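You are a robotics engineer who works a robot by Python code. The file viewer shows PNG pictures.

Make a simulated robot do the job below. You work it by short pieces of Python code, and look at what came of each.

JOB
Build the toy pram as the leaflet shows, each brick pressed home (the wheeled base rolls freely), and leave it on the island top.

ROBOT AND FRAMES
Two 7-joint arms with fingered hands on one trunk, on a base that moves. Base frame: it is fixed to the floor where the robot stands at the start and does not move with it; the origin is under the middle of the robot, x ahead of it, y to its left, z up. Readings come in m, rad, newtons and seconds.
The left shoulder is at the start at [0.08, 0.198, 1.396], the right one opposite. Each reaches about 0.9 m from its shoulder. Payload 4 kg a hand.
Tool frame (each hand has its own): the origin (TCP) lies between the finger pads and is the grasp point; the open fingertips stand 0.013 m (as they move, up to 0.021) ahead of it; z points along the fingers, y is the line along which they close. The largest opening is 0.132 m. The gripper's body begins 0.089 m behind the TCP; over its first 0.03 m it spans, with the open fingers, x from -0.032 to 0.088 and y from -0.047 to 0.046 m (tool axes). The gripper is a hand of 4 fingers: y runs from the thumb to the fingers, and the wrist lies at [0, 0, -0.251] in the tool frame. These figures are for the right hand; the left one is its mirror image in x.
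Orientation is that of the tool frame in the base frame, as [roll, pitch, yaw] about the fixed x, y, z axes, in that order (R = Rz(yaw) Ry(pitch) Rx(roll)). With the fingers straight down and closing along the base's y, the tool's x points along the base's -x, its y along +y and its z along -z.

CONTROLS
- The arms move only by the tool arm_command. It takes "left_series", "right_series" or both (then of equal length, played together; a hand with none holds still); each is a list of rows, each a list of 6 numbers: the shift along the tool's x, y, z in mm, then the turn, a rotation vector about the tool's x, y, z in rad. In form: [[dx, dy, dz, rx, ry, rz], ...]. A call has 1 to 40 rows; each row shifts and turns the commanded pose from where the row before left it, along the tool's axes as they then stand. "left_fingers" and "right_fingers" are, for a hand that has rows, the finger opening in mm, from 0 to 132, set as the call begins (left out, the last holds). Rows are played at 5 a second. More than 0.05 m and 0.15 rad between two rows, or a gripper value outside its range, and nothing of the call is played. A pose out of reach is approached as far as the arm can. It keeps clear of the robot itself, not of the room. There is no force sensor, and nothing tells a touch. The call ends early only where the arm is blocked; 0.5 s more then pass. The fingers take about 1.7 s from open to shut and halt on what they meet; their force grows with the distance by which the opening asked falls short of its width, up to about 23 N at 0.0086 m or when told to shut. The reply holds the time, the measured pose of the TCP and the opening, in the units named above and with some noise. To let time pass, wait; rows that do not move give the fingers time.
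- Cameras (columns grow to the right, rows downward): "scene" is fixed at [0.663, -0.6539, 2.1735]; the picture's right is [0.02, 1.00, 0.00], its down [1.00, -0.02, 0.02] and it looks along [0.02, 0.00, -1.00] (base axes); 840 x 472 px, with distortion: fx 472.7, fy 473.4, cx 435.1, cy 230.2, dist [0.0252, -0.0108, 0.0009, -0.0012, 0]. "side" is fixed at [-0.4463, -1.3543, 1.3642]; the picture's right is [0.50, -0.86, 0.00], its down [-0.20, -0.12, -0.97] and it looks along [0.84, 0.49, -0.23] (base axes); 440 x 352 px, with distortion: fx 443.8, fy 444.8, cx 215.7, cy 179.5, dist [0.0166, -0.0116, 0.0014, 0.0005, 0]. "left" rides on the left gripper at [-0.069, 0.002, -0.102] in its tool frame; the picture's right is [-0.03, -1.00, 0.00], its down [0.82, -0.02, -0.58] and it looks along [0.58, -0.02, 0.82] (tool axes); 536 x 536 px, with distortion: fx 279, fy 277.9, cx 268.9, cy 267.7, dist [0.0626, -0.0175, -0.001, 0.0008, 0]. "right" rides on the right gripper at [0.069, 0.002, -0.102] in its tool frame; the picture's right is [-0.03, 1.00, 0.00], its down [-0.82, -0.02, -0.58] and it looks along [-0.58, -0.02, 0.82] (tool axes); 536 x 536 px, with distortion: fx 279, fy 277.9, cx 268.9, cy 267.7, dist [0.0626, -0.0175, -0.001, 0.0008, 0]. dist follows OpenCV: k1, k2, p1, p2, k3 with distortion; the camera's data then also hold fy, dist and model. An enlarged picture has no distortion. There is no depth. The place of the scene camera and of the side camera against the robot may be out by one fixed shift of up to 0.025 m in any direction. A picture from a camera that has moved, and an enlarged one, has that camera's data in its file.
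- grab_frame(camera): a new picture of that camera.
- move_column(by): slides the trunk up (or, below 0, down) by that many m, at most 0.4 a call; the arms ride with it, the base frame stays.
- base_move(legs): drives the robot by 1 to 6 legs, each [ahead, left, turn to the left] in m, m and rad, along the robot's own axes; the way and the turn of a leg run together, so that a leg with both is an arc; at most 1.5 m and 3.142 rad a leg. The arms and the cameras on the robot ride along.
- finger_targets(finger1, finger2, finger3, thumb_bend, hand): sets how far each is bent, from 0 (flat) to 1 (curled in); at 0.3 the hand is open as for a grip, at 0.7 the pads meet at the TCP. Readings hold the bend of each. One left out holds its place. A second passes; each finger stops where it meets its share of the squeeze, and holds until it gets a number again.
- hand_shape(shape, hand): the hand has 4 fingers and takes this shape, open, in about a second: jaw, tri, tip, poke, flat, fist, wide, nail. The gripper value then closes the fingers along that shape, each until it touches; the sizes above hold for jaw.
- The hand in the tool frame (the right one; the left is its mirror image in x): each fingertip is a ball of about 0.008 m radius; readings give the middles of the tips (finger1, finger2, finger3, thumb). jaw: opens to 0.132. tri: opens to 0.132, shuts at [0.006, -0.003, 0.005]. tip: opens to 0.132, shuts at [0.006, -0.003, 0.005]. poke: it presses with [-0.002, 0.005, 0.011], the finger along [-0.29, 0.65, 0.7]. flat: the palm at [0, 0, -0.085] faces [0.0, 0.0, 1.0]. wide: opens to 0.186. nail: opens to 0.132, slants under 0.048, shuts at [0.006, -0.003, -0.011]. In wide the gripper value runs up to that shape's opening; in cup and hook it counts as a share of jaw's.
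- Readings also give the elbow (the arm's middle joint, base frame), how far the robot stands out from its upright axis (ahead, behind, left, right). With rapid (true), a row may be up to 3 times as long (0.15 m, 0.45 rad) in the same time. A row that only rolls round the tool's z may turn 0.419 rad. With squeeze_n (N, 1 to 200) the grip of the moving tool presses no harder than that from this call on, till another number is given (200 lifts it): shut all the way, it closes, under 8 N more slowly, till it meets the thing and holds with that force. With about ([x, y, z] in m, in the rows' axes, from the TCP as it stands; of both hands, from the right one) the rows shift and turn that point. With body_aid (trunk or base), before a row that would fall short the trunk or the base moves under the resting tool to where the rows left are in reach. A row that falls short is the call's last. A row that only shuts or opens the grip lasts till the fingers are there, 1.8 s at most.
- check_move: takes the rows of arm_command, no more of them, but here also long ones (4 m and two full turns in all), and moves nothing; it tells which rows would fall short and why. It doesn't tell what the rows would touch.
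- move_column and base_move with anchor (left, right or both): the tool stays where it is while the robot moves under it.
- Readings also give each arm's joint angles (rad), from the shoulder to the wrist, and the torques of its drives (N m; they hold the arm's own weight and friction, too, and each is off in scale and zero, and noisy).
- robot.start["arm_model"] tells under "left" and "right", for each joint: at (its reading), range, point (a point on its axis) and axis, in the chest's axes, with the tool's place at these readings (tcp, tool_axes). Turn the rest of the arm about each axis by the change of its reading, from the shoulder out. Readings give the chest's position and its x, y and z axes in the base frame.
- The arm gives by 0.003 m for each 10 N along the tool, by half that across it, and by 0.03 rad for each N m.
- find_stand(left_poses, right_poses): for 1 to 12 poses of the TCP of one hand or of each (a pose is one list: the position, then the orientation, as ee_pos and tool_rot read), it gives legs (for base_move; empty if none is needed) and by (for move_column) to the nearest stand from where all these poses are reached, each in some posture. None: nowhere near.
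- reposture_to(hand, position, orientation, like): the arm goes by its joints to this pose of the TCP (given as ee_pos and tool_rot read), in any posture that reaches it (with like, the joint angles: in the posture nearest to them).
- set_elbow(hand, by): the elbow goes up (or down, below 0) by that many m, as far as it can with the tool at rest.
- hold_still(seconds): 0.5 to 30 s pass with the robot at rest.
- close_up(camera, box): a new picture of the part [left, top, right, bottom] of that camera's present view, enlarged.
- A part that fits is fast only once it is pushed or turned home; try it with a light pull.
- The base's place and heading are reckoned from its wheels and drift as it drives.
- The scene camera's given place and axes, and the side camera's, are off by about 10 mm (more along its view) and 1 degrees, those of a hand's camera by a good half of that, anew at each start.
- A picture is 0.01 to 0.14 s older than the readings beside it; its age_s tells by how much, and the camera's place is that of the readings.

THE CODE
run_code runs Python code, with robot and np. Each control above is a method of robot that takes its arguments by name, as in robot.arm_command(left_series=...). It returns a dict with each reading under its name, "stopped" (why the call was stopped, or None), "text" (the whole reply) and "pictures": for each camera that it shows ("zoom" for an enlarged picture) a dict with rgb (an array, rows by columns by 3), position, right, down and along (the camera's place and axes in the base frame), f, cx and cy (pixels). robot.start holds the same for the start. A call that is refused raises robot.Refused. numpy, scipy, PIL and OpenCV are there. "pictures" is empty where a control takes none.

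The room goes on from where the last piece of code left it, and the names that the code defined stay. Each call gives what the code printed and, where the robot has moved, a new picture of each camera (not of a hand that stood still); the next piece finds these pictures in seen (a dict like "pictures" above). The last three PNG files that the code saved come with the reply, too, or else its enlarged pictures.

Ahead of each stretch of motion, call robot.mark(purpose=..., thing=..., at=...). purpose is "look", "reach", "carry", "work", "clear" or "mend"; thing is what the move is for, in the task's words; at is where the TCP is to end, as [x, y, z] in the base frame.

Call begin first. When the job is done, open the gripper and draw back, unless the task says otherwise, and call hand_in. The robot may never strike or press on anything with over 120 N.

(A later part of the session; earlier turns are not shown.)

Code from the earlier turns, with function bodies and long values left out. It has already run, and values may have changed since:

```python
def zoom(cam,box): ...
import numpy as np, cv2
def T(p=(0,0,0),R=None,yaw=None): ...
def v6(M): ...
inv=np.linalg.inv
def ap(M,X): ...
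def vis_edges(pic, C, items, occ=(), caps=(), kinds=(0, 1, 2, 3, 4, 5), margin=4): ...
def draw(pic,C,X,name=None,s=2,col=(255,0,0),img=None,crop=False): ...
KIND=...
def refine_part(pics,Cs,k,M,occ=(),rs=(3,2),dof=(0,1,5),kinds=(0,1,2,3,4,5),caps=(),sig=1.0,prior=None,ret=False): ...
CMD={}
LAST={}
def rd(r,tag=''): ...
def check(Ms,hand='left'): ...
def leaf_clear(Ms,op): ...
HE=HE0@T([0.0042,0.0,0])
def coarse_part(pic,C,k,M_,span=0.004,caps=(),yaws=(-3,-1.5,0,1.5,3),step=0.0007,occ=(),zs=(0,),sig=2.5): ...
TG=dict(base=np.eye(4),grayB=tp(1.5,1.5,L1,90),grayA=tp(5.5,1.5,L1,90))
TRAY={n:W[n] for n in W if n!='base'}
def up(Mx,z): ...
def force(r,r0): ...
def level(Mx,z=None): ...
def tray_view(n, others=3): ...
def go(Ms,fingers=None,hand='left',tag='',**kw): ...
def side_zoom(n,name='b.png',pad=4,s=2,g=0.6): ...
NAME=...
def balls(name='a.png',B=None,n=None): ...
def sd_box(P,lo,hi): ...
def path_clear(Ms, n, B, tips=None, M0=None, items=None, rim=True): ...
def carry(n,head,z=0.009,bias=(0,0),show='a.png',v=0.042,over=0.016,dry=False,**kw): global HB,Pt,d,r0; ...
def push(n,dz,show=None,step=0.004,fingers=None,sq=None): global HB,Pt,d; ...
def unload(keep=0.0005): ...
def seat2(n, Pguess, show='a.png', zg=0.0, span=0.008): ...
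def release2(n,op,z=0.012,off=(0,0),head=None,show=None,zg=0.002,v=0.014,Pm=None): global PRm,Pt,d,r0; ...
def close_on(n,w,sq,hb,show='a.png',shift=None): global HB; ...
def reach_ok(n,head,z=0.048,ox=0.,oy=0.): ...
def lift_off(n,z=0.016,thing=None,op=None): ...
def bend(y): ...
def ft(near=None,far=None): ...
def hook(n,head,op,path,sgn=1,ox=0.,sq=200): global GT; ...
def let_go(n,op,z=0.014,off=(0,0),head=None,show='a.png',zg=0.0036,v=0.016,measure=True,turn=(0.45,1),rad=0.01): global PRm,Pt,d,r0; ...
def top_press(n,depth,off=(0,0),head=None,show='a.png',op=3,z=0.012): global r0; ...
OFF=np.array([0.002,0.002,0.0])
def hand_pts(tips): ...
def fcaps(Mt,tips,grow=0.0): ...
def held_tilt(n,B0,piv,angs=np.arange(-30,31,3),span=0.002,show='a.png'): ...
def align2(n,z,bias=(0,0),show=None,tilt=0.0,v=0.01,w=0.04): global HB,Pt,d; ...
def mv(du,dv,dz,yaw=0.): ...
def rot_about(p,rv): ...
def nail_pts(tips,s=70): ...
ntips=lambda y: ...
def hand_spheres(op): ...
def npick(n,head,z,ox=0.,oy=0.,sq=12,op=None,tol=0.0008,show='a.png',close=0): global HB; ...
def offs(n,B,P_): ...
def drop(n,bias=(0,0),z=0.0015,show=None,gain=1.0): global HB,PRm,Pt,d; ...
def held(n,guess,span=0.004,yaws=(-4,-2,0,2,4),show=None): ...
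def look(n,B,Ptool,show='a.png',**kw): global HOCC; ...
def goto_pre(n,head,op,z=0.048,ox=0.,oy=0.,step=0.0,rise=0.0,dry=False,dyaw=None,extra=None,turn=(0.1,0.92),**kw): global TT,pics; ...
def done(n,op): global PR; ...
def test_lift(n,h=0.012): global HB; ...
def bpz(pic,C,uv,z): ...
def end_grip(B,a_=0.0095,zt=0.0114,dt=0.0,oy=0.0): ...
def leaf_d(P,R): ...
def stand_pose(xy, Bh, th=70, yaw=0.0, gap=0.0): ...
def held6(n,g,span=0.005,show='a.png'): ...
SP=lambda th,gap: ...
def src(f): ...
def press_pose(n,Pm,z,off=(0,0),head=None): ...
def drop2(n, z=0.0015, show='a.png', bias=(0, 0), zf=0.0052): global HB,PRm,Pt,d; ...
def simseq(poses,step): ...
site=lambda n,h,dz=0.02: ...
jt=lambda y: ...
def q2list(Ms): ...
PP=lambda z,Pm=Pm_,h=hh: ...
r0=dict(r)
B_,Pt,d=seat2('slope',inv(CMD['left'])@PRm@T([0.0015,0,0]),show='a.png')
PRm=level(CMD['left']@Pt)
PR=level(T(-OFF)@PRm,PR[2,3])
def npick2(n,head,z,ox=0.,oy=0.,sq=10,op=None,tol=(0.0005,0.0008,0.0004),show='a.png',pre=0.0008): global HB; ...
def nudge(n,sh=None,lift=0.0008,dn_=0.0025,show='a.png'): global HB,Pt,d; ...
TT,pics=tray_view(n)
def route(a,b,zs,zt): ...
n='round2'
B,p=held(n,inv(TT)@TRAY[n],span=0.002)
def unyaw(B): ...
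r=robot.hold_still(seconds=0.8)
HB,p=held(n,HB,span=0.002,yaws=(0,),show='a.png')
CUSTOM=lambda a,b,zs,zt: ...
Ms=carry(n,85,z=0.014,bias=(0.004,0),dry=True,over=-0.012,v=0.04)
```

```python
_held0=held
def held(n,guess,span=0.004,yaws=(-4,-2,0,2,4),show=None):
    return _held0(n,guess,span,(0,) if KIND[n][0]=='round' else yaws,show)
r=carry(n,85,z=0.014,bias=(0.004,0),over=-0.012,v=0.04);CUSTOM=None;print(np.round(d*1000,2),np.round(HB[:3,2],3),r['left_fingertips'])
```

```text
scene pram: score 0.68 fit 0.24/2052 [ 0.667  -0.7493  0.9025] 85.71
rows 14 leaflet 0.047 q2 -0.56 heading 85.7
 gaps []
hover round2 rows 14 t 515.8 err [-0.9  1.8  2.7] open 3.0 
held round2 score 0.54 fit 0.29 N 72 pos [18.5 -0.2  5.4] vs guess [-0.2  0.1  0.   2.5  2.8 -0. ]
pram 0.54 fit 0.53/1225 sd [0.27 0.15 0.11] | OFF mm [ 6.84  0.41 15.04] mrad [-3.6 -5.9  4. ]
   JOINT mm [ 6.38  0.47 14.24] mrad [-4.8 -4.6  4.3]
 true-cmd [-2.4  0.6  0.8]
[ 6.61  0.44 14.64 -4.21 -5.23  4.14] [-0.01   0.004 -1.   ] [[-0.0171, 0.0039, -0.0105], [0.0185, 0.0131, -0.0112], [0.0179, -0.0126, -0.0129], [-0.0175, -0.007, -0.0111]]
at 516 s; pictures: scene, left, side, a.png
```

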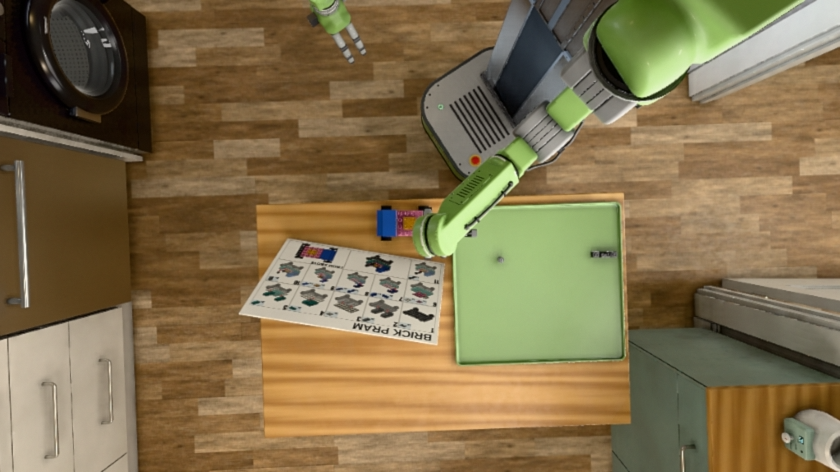

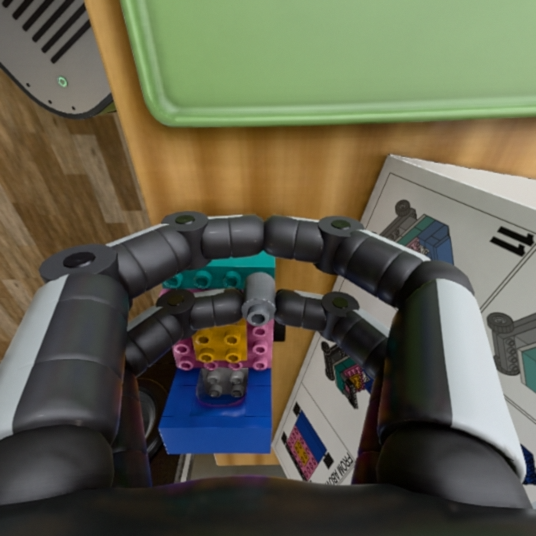

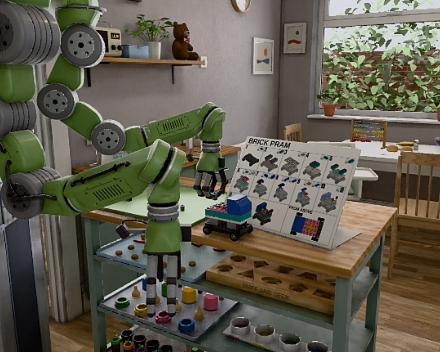

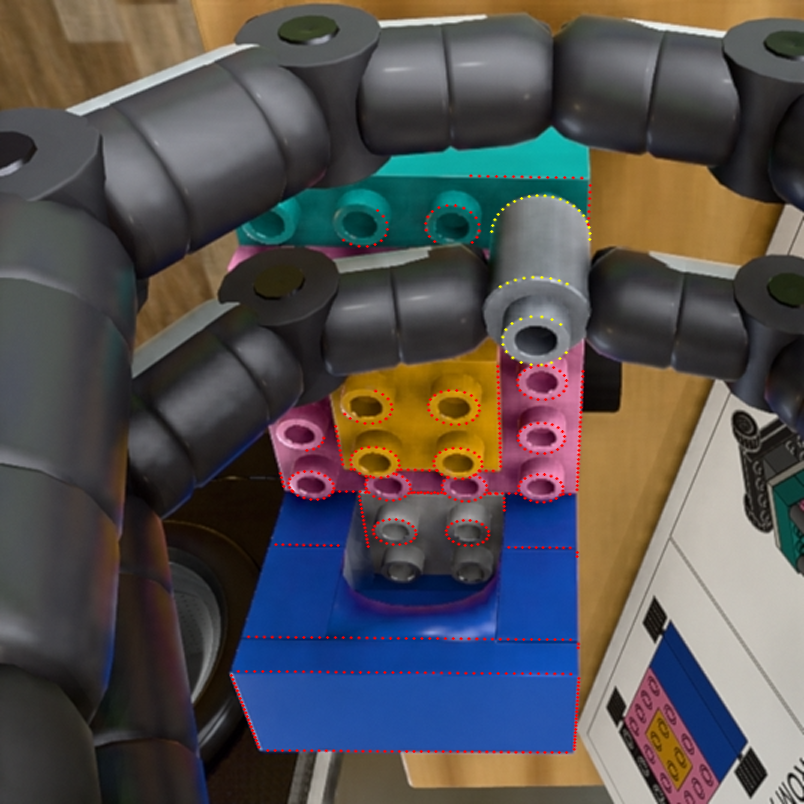

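```python
r=align2(n,0.0060,bias=(0.0013,0),tilt=0.5,show='a.png');print(np.round(d*1000,2),r['left_fingertips'],force(r,r0))
```

```text
align rows 2 t 516.6 err [-1.7  0.8  3.3] open 3.0 
held round2 score 0.60 fit 0.32 N 71 pos [18.5 -0.2  5.5] vs guess [-0.1  0.   0.1 -0.1 -1.4 -0. ]
pram 0.54 fit 0.54/1170 sd [0.27 0.15 0.11] | OFF mm [0.94 0.46 6.34] mrad [-3.1 -5.8  3.3]
   JOINT mm [0.5  0.57 5.79] mrad [-4.7 -4.5  4.6]
[ 0.72  0.51  6.06 -3.89 -5.15  3.92] [[-0.0171, 0.0039, -0.0105], [0.0185, 0.0131, -0.0112], [0.0179, -0.0126, -0.0129], [-0.0175, -0.007, -0.0111]] 0.1
at 517 s; pictures: scene, left, side, a.png
```

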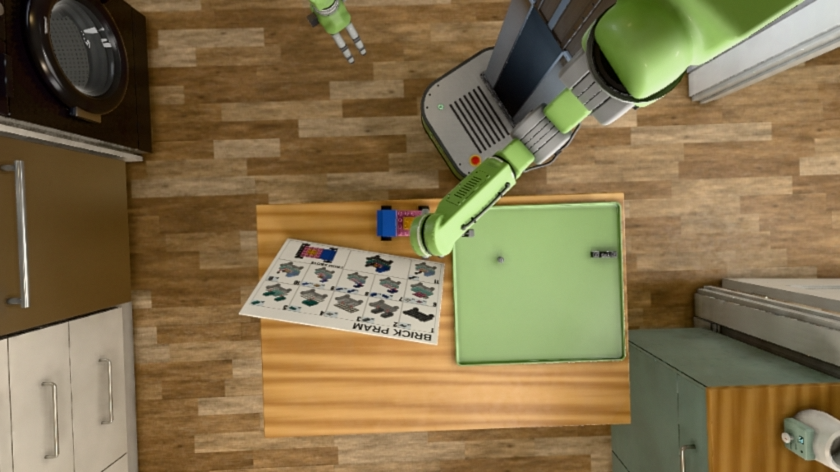

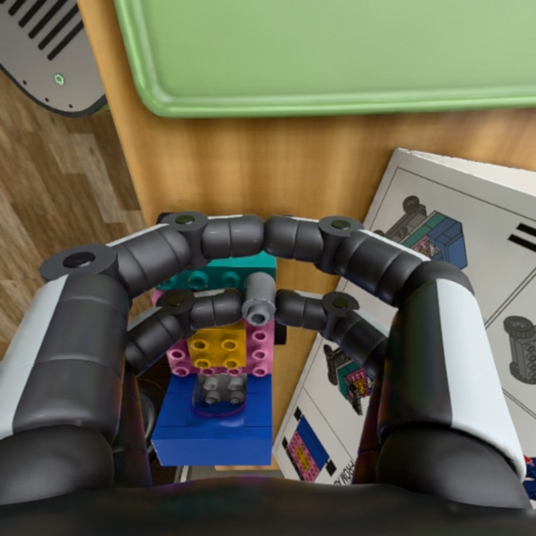

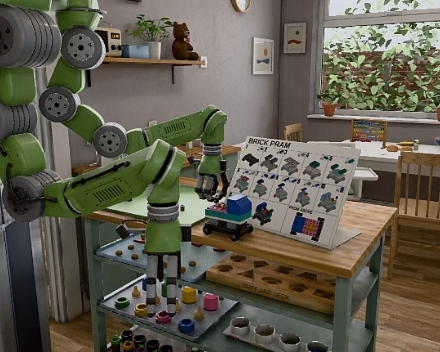

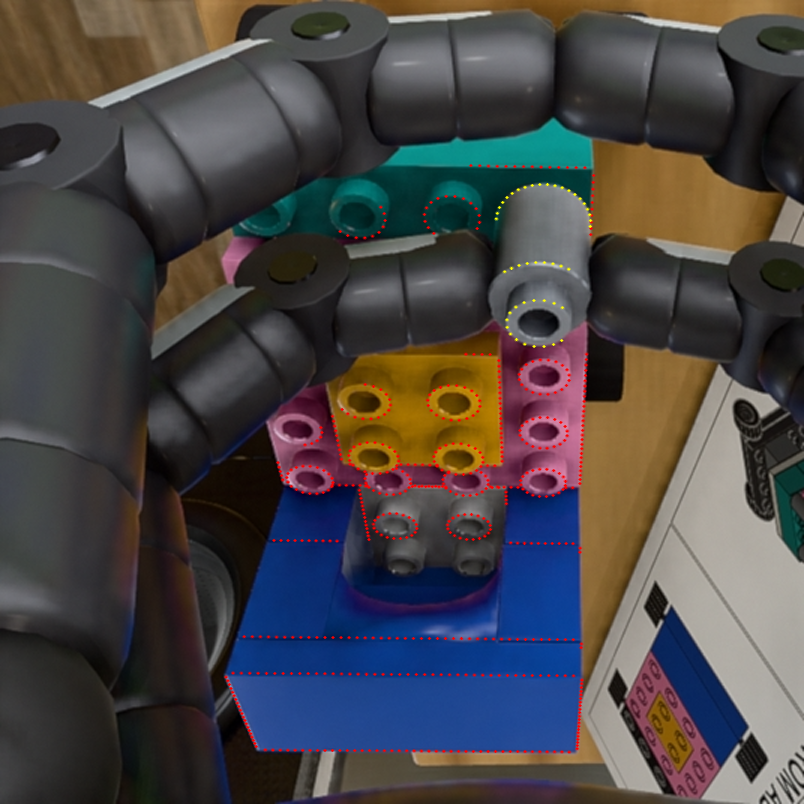

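```python
def drop3(n,z=0.0015,show='a.png',bias=(0,0),zf=0.0052):
    # sideways first, then lengthwise against the wall, then down
    global HB,Pt,d,PRm
    Cp=CMD['left'].copy();PRm=Cp@Pt;R_=PRm[:3,:3];su=R_@[bias[0]-d[0],0,0];sv=R_@[0,bias[1]-d[1],0];z0=d[2]
    S=[sv+[0,0,zf-z0],su+sv+[0,0,zf-z0-0.0002],su+sv+[0,0,0.004-z0],su+sv+[0,0,z-z0]]
    r=go([T(s)@Cp for s in S],tag='set down')
    HB,Pt,d=look(n,HB,inv(up(CMD['left'],0.0035-z))@PRm,show=show,coarse=0.0015);print(' F',force(r,r0),np.round(d*1000,2),r['left_fingertips'])
    print(' give/roll',np.round(v6(inv(PRm)@CMD['left']@Pt)*1000,1));return r
r=drop3(n,z=0.002,bias=(0,0.0001))
```

```text
set down rows 4 t 517.6 err [-0.8  0.7  3.7] open 3.0 
held round2 score 0.55 fit 0.36 N 68 pos [18.9 -0.2  5.4] vs guess [  0.2   0.1   0.2  -2.7 -19.6  -0. ]
pram 0.54 fit 0.55/1140 sd [0.29 0.15 0.12] | OFF mm [-0.23 -0.2   2.8 ] mrad [-1.6 14.3  1.6]
   JOINT mm [-0.09 -0.08  2.59] mrad [-3.2 13.1  4.9]
 F 1.8 [-0.16 -0.14  2.7  -2.42 13.66  3.29] [[-0.0171, 0.0039, -0.0105], [0.0185, 0.0131, -0.0112], [0.0179, -0.0126, -0.0129], [-0.0175, -0.007, -0.0111]]
 give/roll [-0.1  0.2 -0.6  0.5 -1.   0.6]
at 518 s; pictures: scene, left, side, a.png
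```

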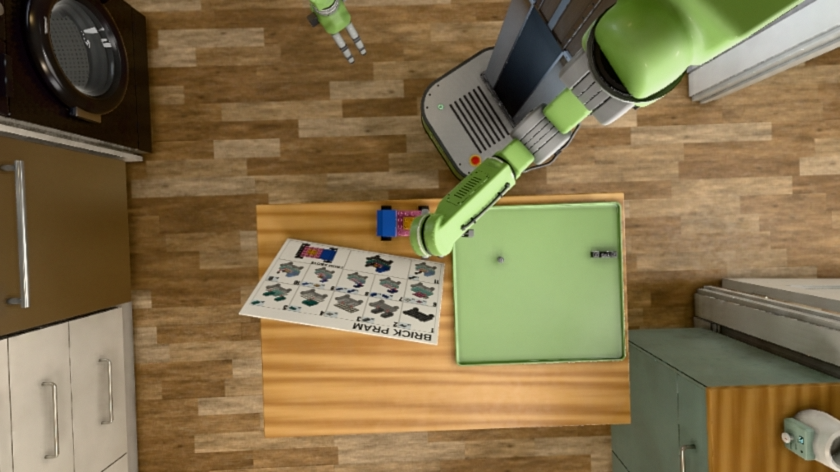

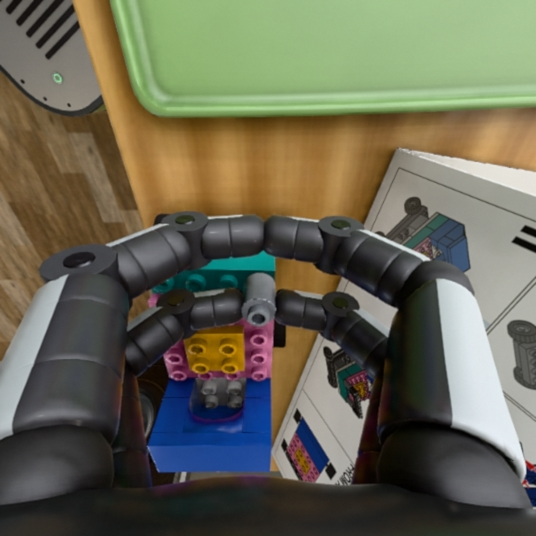

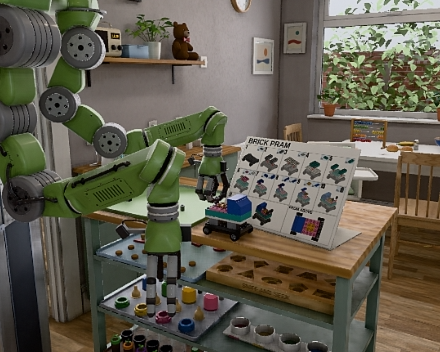

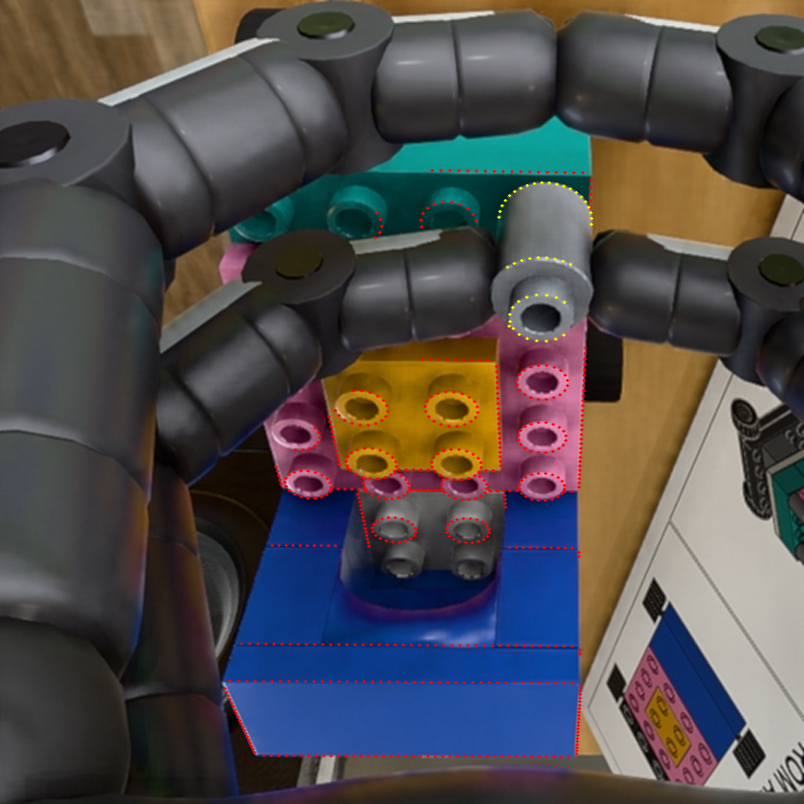

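```python
r=push(n,0.007,show='a.png',step=0.003);print(np.round(d*1000,2))
side_zoom(n,s=2,pad=10)
```

```text
push rows 3 t 518.7 err [-0.2  0.3  6.3] open 3.5 
 F 6.2 [[-0.0171, 0.0039, -0.0105], [0.0188, 0.0132, -0.0123], [0.0179, -0.0126, -0.0129], [-0.0175, -0.007, -0.0111]]
held round2 score 0.23 fit 0.21 N 22 pos [18.7 -0.3  9.6] vs guess [ -0.4   0.1  -4.  -13.1  67.9   0. ]
pram 0.51 fit 0.45/1133 sd [0.33 0.15 0.13] | OFF mm [ 3.48 -0.25 -5.82] mrad [ 17.  -44.4   1.5]
   JOINT mm [ 3.63 -0.21 -5.97] mrad [ 15.5 -44.9   3.2]
 give/roll [ -3.   -0.2  -3.9  -5.7 -11.5   1.3]
[  3.56  -0.23  -5.89  16.25 -44.66   2.37]
at 519 s; pictures: scene, left, side, a.png, b.png
```

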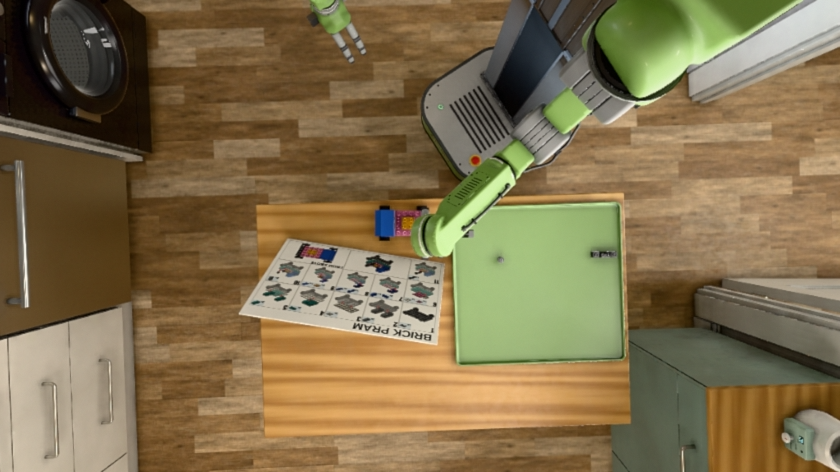

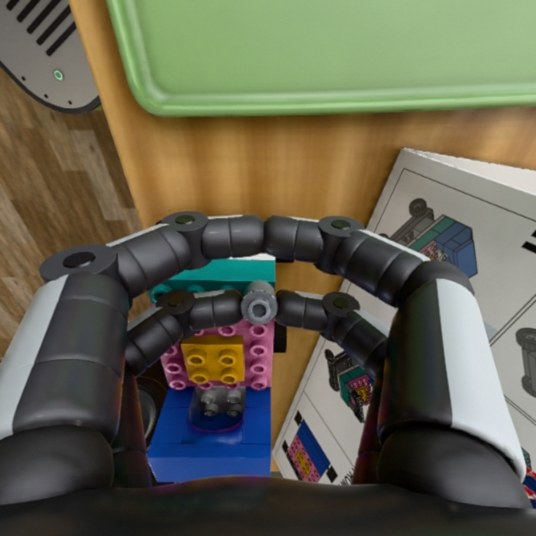

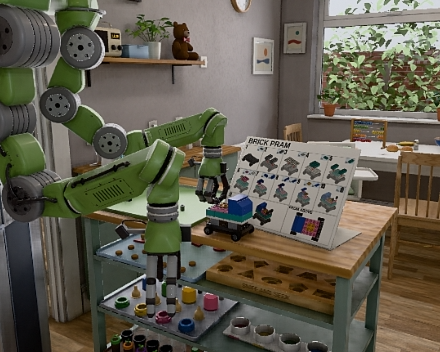

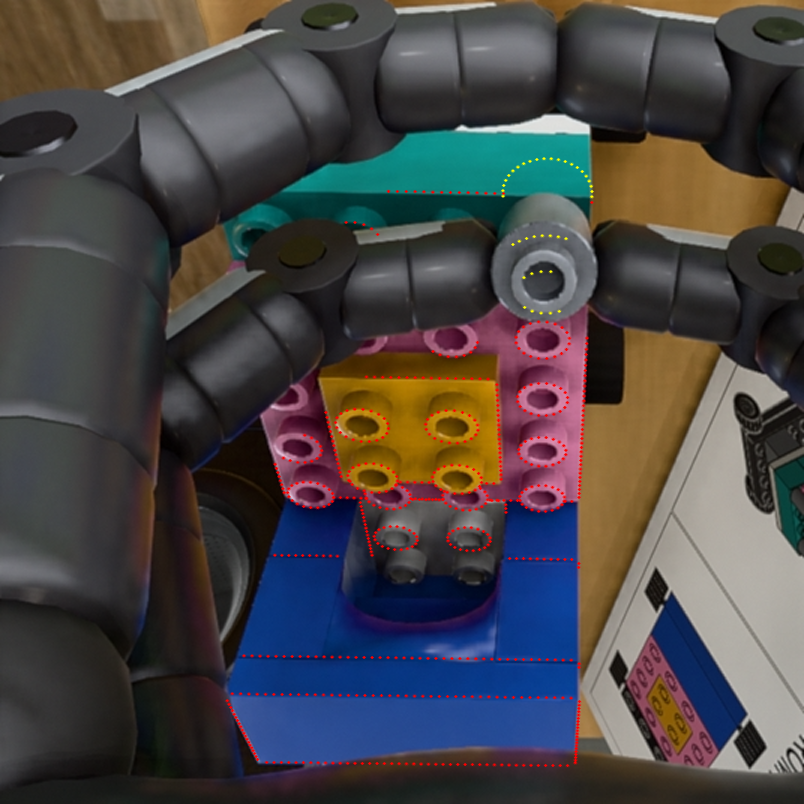

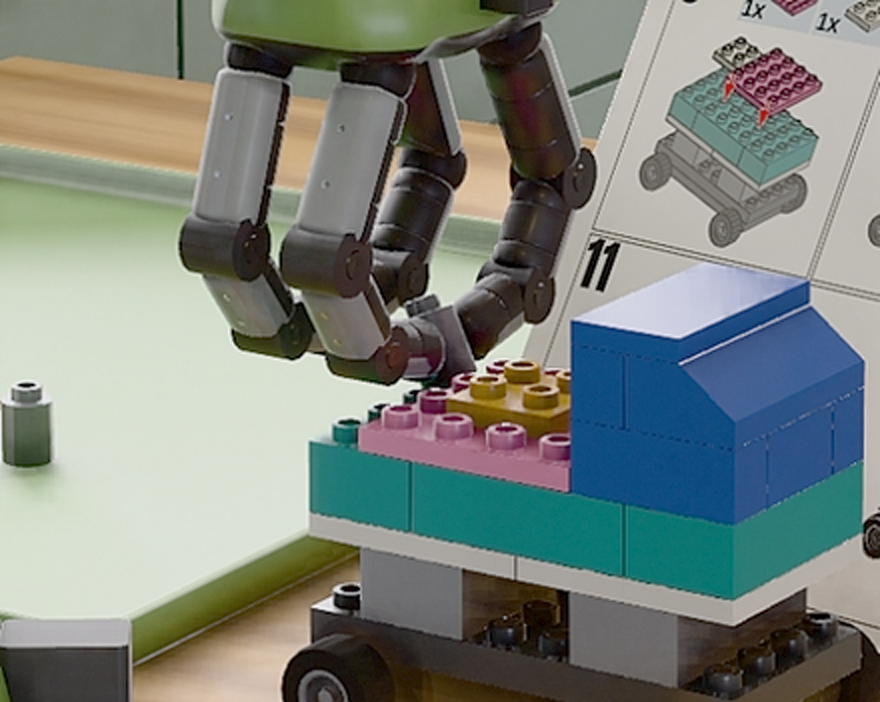

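```python
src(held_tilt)
HB0=unyaw(T([0.0189,-0.0002,0.0054])@HB@inv(T(HB[:3,3]))) if False else None
g=np.eye(4);g[:3,:3]=np.diag([1,-1,-1]);g[:3,3]=[0.0189,-0.0002,0.0054]
f=robot.grab_frame(camera='left')['pictures']['left'];p=zoom('left',[228,265,292,329]);caps=fcaps(np.eye(4),LAST['left_fingertips'],-0.001)
from scipy.spatial.transform import Rotation as Ro
res=[]
for a in range(8,36,4):
    Rm=np.eye(4);Rm[:3,:3]=Ro.from_rotvec([0,np.radians(a),0]).as_matrix();c=np.array([0.0187,0,-0.009]);gg=T(c)@Rm@T(-c)@g
    s_,B=coarse_part(p,HE,KIND[n],gg,0.003,caps,(0,),0.0005,zs=(-.002,-.001,0,.001,.002));res.append((s_,a,B));print(a,round(s_,2),np.round(B[:3,3]*1000,1),np.round(B[:3,2],2))
B=max(res,key=lambda x:x[0])[2];B,e,N=refine_part([p],[HE],KIND[n],B,(),rs=(8,5,4,3,2),dof=range(5),caps=caps);print(e,N,np.round(B[:3,3]*1000,1),np.round(B[:3,2],3))
X,Tn,K=vis_edges(p,HE,[(KIND[n],B)],(),caps=caps);draw(p,HE,X,'a.png',1.6)
print(np.round(offs(n,B,Pt)*1000,1));HB=B
```

```text
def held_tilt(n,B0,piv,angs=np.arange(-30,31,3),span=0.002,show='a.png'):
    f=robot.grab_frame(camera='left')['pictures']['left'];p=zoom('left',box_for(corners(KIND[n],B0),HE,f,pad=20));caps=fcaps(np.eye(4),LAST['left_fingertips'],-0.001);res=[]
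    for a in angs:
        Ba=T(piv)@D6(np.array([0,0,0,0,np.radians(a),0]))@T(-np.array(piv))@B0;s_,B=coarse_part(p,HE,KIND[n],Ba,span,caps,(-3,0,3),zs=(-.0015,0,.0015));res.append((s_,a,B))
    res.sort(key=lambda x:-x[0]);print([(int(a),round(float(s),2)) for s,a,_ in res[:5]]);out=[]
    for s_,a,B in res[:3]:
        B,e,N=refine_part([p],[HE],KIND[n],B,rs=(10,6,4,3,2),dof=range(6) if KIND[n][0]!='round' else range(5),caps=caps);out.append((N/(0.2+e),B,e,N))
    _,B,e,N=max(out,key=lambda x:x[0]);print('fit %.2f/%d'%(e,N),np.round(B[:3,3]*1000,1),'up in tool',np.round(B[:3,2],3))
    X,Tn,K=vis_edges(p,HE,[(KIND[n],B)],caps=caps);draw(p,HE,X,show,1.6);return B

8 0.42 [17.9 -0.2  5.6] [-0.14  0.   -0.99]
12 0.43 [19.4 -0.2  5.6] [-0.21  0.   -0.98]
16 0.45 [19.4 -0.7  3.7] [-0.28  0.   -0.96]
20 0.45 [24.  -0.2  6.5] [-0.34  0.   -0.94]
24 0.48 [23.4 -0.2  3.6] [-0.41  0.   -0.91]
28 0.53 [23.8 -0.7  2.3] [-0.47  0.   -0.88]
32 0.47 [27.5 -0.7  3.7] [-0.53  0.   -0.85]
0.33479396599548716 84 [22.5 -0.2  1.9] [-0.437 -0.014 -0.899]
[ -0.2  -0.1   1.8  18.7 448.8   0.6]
at 519 s; pictures: a.png
```

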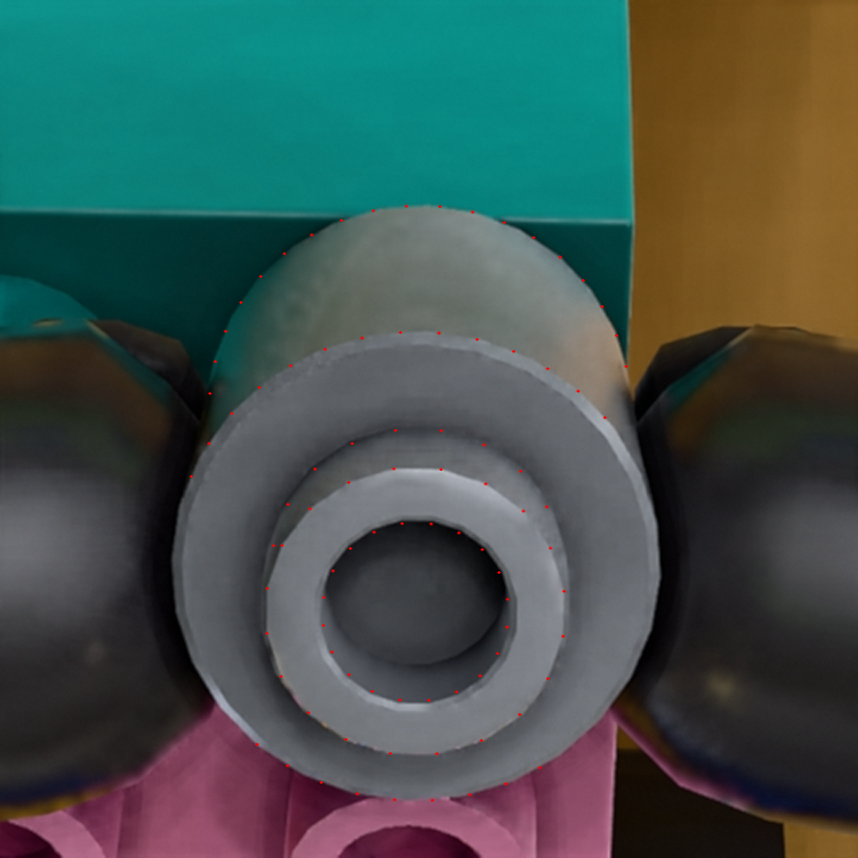

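```python
Cp=CMD['left'].copy();give=0.0039;C1=up(Cp,give);Pm=C1@Pt;Pm=level(Pm,PRm[2,3]);print(np.round(v6(inv(PRm)@Pm)*1000,1))
Bw=C1@HB;zb=Bw[:3,2];ax=np.cross(zb,[0,0,1]);ang=np.arcsin(np.linalg.norm(ax));ax/=np.linalg.norm(ax);c=Bw[:3,3]
tgt=ap(Pm,TG[n][:3,3]+[0.002,0,0.009]);print(ang,np.round((tgt-c)*1000,1))
def Mrot(s,h):
    Rm=np.eye(4);Rm[:3,:3]=Ro.from_rotvec(ax*ang*s).as_matrix();return T(c+(tgt-c)*h)@Rm@T(-c)@C1
Ms=[up(Cp,0.003),Mrot(0,0.35),Mrot(0.1,0.8)]+[Mrot(s,1) for s in(0.3,0.5,0.7,0.88,1)]
print(check(Ms,'left')[:80],q2list(Ms),leaf_clear(Ms,0.03));
OFFs=OFF.copy();PR=level(T(-OFF)@Pm,PR[2,3]);print(path_clear(Ms,None,None))
```

```text
[-3.  -0.2 -0.  -2.6 -3.1  1.3]
0.44069517156460775 [0.3 2.7 6.6]
every row is in reach
left fingertips at the last pose, as now bent (base frame) [-0.43 -0.44 -0.42 -0.38 -0.32 -0.26 -0.19 -0.14] 0.0605513638118767
[(0, {'teal1': -0.3, 'pink': 4.9}), (1, {'teal1': 2.2, 'pink': 5.6}), (2, {'teal1': 4.8})]
at 519 s; pictures: scene, side
```

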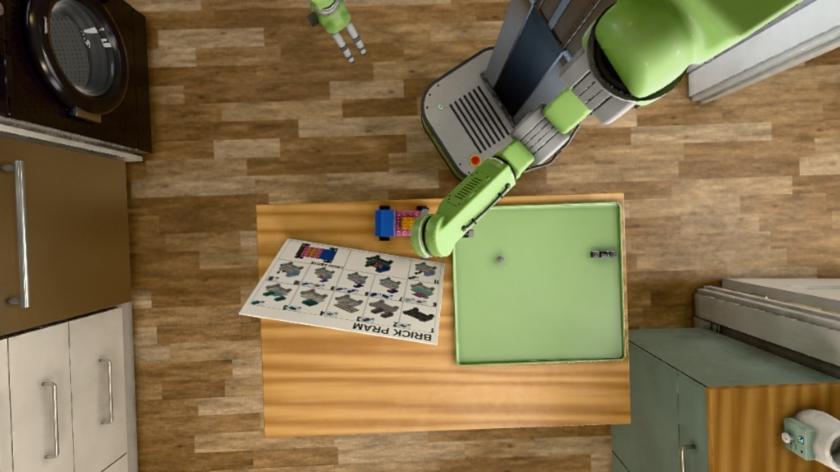

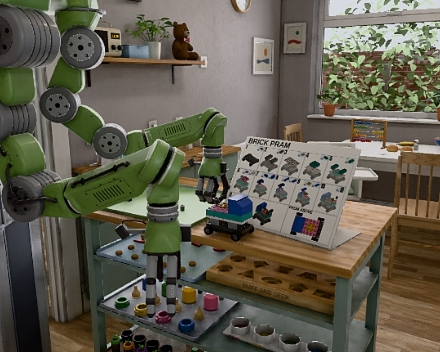

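```python
robot.mark(purpose='mend',thing=NAME[n],at=[float(v) for v in Ms[-1][:3,3]])
r=go(Ms,tag='upright');r0=dict(r)
HB,Pt,d=look(n,HB,inv(CMD['left'])@Pm,show='a.png',span=0.003,coarse=0.005);print(np.round(d*1000,2),np.round(HB[:3,2],3),r['left_fingertips'])
```

```text
upright rows 8 t 520.8 err [0.5 1.3 1.9] open 3.2 
held round2 score 0.56 fit 0.37 N 89 pos [21.6 -0.   2.8] vs guess [-1.2 -0.1 -0.5  6.5 72.9  0.1]
pram 0.60 fit 0.37/1281 sd [0.07 0.13 0.09] | OFF mm [ 1.87 -0.64  8.92] mrad [ -2.9 -75.3  -0.4]
   JOINT mm [ 1.77 -0.66  8.41] mrad [ -2.7 -79.9  -0.6]
[  1.82  -0.65   8.67  -2.78 -77.59  -0.49] [-0.368 -0.007 -0.93 ] [[-0.0171, 0.0039, -0.0105], [0.0188, 0.0132, -0.0123], [0.0179, -0.0126, -0.0129], [-0.0175, -0.007, -0.0111]]
at 521 s; pictures: scene, left, side, a.png
```

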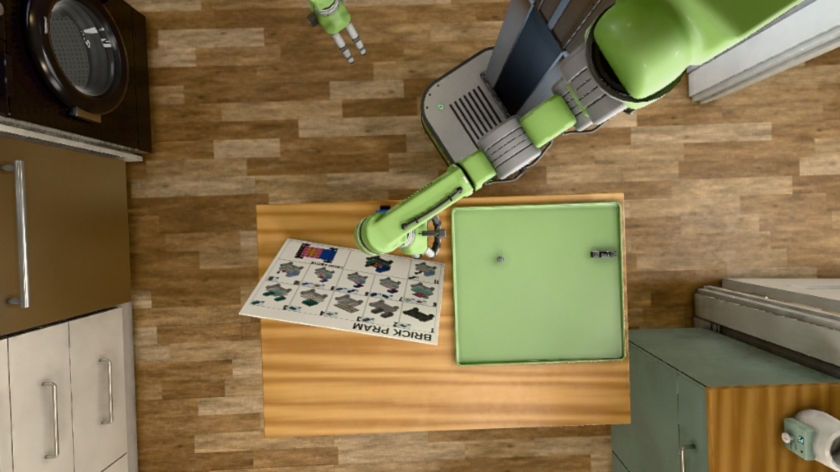

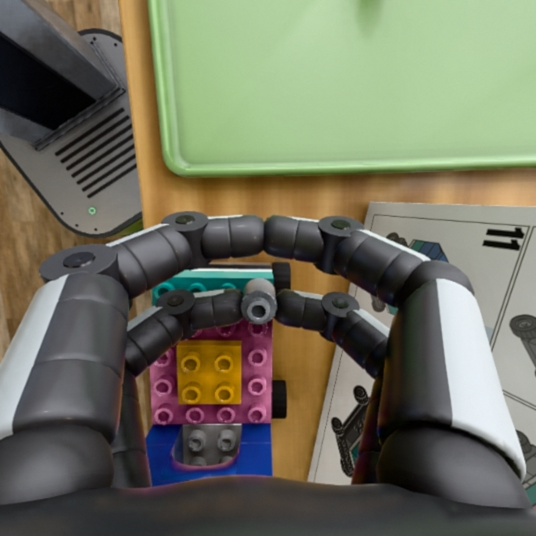

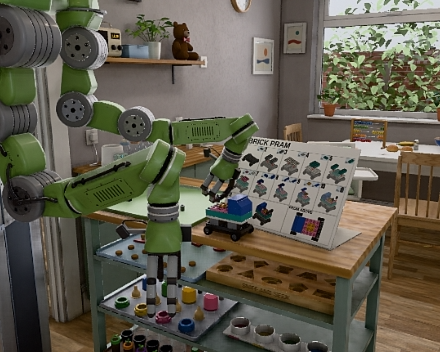

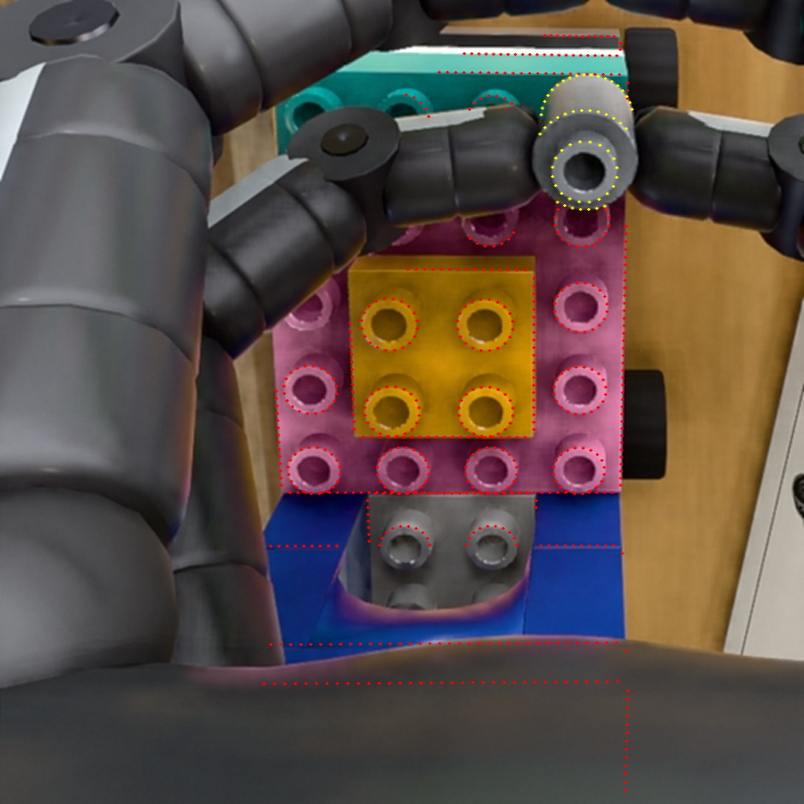

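```python
r=align2(n,0.0059,bias=(0.001,0),tilt=1.0,show='a.png');print(np.round(d*1000,2),np.round(HB[:3,2],3),r['left_fingertips'],force(r,r0))
```

```text
align rows 2 t 521.5 err [-0.7  1.9  4.1] open 3.2 
held round2 score 0.60 fit 0.32 N 87 pos [21.6 -0.1  2.8] vs guess [-0.1  0.   0.4 -0.  -3.1  0. ]
pram 0.58 fit 0.39/1266 sd [0.1  0.15 0.08] | OFF mm [1.62 0.89 6.66] mrad [-5.7  4.3  0.4]
   JOINT mm [1.46 0.89 5.95] mrad [-6.2  1.8  0.5]
[ 1.54  0.89  6.3  -5.97  3.04  0.46] [-0.369 -0.007 -0.929] [[-0.0171, 0.0039, -0.0105], [0.0188, 0.0132, -0.0123], [0.0179, -0.0126, -0.0129], [-0.0175, -0.007, -0.0111]] -0.2
at 522 s; pictures: scene, left, side, a.png
```

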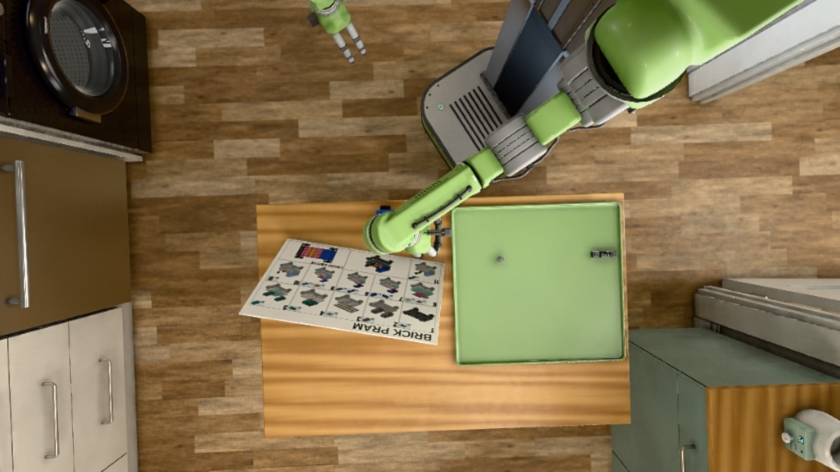

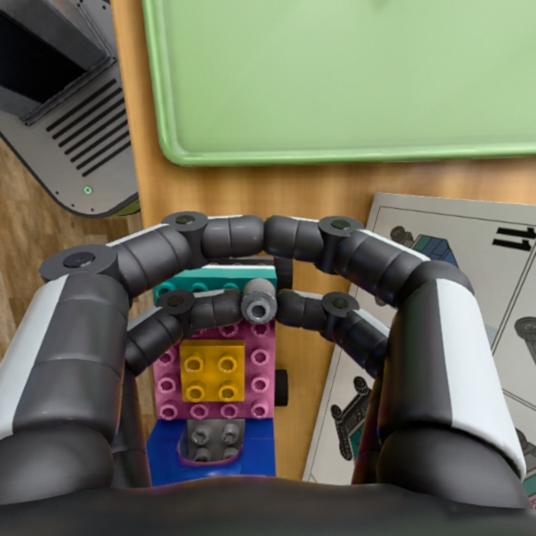

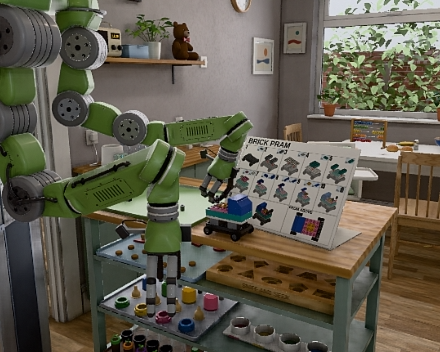

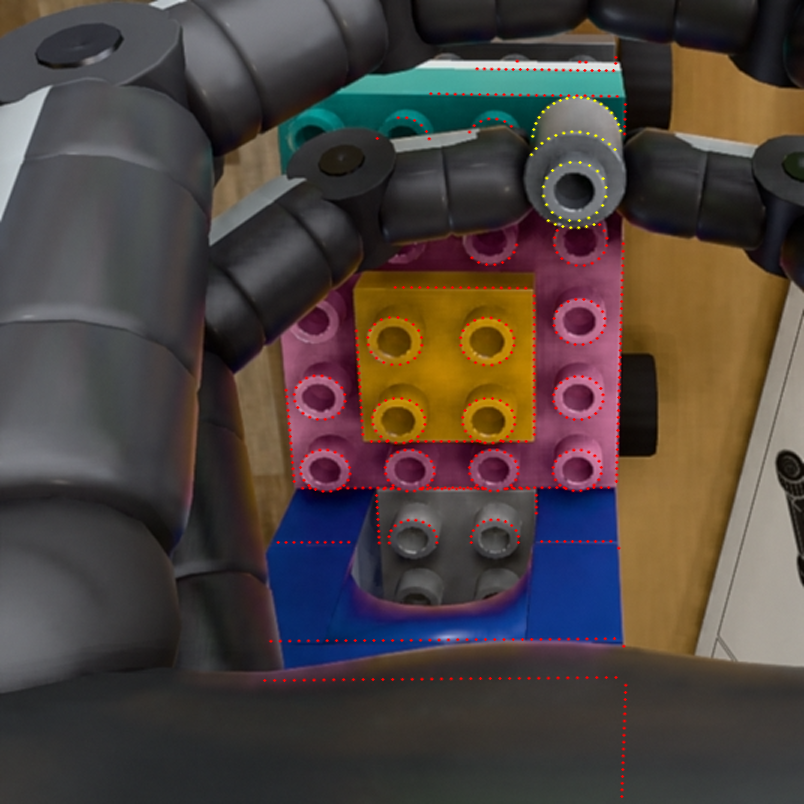

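```python
r=drop3(n,z=0.002,bias=(0,0.0001));print(np.round(HB[:3,2],3))
```

```text
set down rows 4 t 522.6 err [-0.6  2.   3.1] open 3.2 
held round2 score 0.51 fit 0.28 N 87 pos [21.5 -0.1  2.7] vs guess [-0.2  0.   0.4 -6.3  5.1  0. ]
pram 0.58 fit 0.40/1135 sd [0.11 0.16 0.09] | OFF mm [-0.36 -0.92  3.48] mrad [-0.2 -2.4 -0.2]
   JOINT mm [-0.45 -0.95  3.09] mrad [-0.5 -5.9 -0.4]
 F 1.8 [-0.41 -0.94  3.29 -0.36 -4.15 -0.27] [[-0.0171, 0.0039, -0.0105], [0.0188, 0.0132, -0.0123], [0.0179, -0.0126, -0.0129], [-0.0175, -0.007, -0.0111]]
 give/roll [ 0.4  1.  -1.1  0.7  0.4  0.8]
[-0.363 -0.014 -0.932]
at 523 s; pictures: scene, left, side, a.png
```

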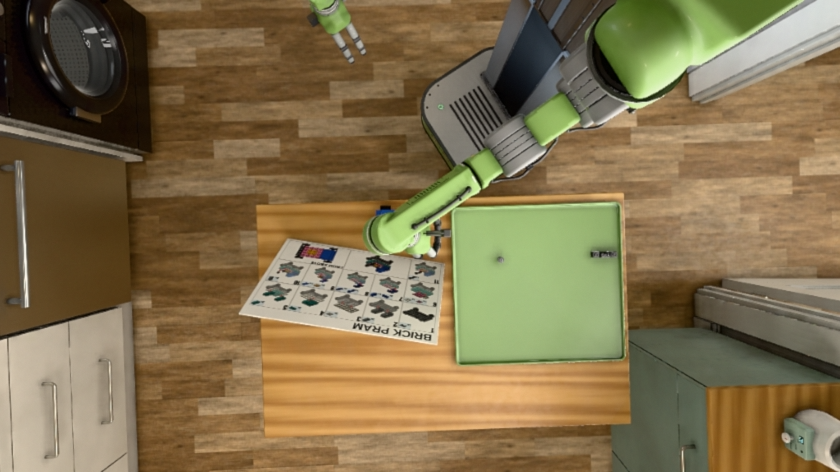

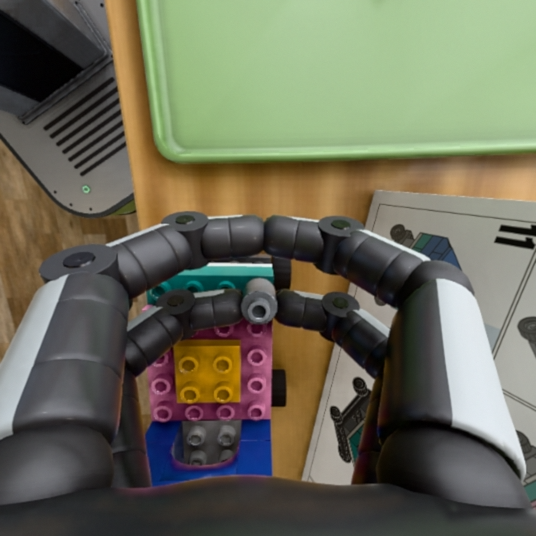

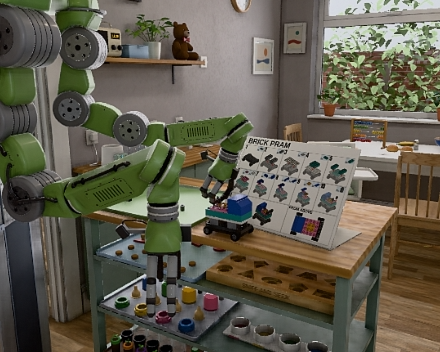

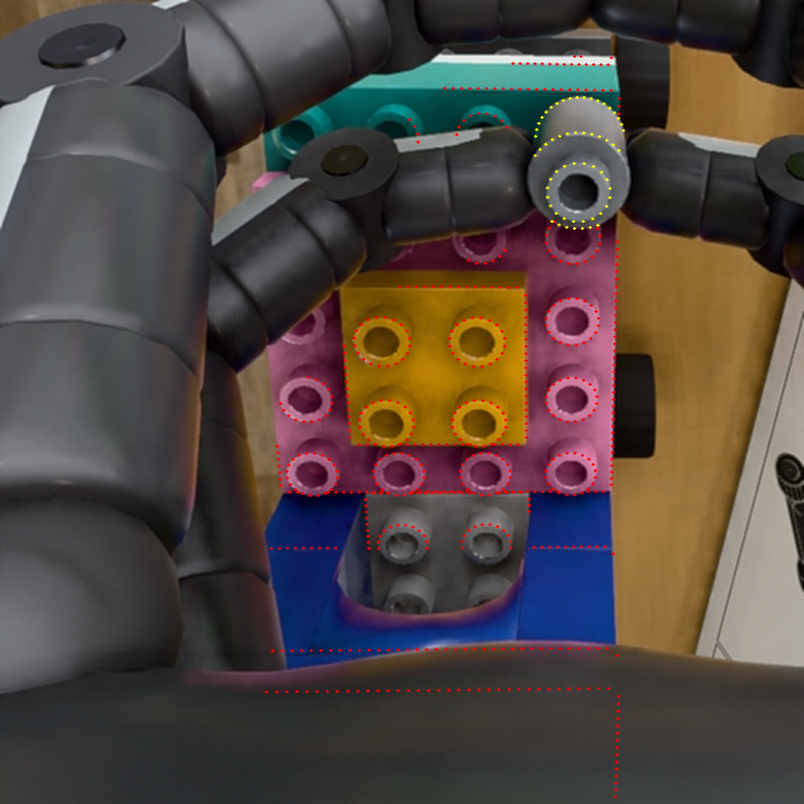

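```python
r=nudge(n,sh=np.array([0.0002,0.0009]),lift=0.0005,dn_=0.0018);print(np.round(HB[:3,2],3))
```

```text
nudge rows 4 t 523.7 err [-0.2  0.3  5.3] open 3.1 
held round2 score 0.61 fit 0.31 N 88 pos [21.4  0.   2.7] vs guess [-0.1 -0.1  0.3  6.9 -8.2 -0. ]
pram 0.57 fit 0.37/1188 sd [0.1  0.16 0.09] | OFF mm [-0.05  0.6   3.48] mrad [-6.9  4.4  1.6]
   JOINT mm [-0.15  0.58  3.09] mrad [-7.3  2.   1.4]
 F 2.8 [-0.1   0.59  3.29 -7.09  3.21  1.5 ] [[-0.0171, 0.0039, -0.0105], [0.0188, 0.0132, -0.0123], [0.0179, -0.0126, -0.0129], [-0.0175, -0.007, -0.0111]]
 give/roll [ 0.5  0.6 -1.7  0.4 -0.1 -1. ]
[-0.369 -0.007 -0.929]
at 524 s; pictures: scene, side, a.png
```

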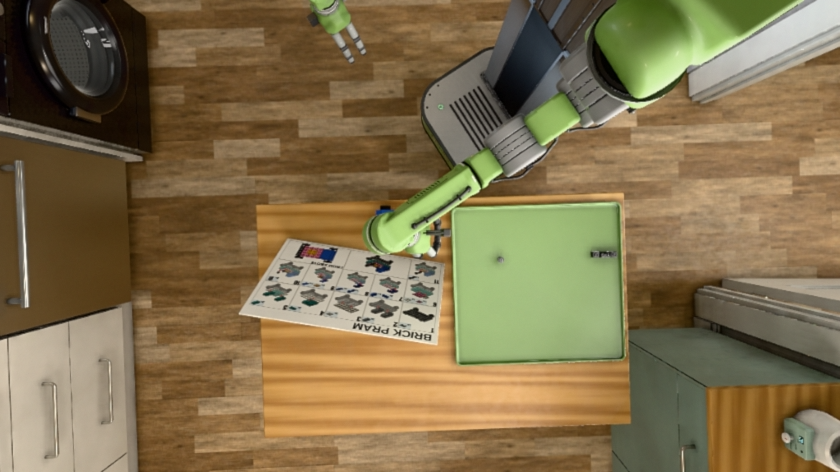

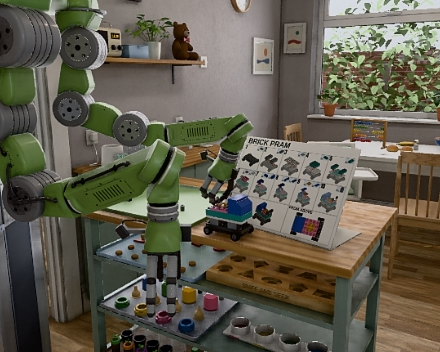

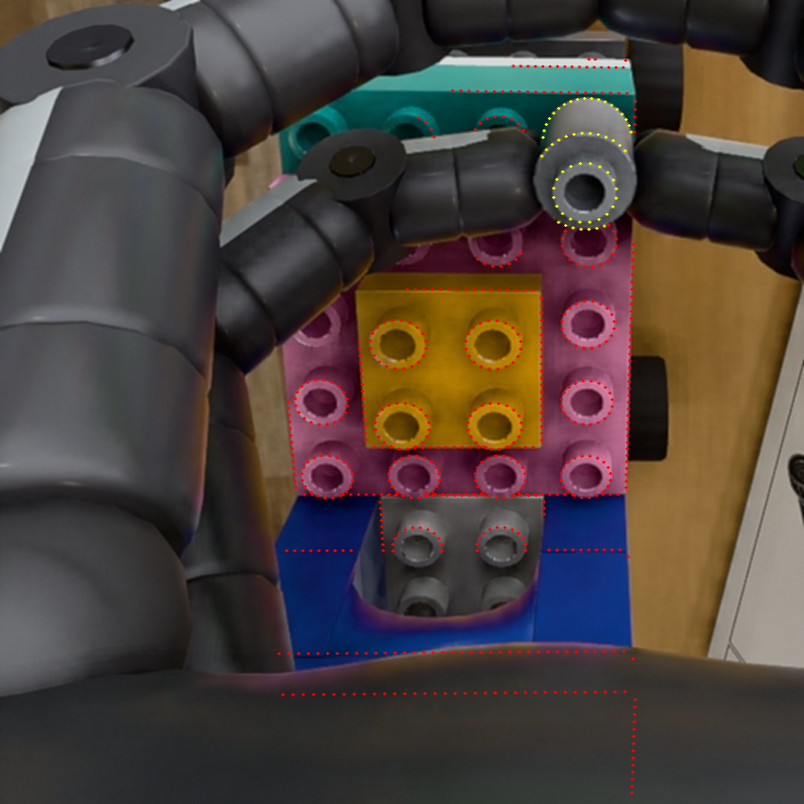

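```python
def slide(n,sh,ease=0.0008,dn_=0.0,show='a.png'):
    global HB,Pt,d
    Cp=CMD['left'].copy();s=PRm[:3,:3]@np.r_[sh,0]
    r=go([T(s*0.5+[0,0,ease])@Cp,T(s+[0,0,ease])@Cp,T(s+[0,0,-dn_])@Cp],tag='slide')
    HB,Pt,d=look(n,HB,Pt,show=show,coarse=0.0015);print(' F',force(r,r0),np.round(d*1000,2),r['left_fingertips']);print(' give/roll',np.round(v6(inv(PRm)@CMD['left']@Pt)*1000,1));return r
r=slide(n,[0.0,-0.00055],ease=0.0007);print(np.round(HB[:3,2],3))
```

```text
slide rows 3 t 524.6 err [-0.6 -0.2  5.1] open 3.2 
held round2 score 0.64 fit 0.27 N 92 pos [21.4  0.1  2.5] vs guess [ 0.  -0.   0.4  2.4 -6.9  0. ]
pram 0.57 fit 0.38/1187 sd [0.1  0.16 0.08] | OFF mm [-0.03  0.57  3.45] mrad [-9.7 12.6  1.2]
   JOINT mm [-0.05  0.55  3.27] mrad [-10.1  10.6   1.1]
 F 3.2 [-0.04  0.56  3.36 -9.9  11.6   1.16] [[-0.0171, 0.0039, -0.0105], [0.0188, 0.0132, -0.0123], [0.0179, -0.0126, -0.0129], [-0.0175, -0.007, -0.0111]]
 give/roll [ 0.5  0.1 -1.6  0.7 -2.6 -0.7]
[-0.375 -0.004 -0.927]
at 525 s; pictures: scene, side, a.png
```

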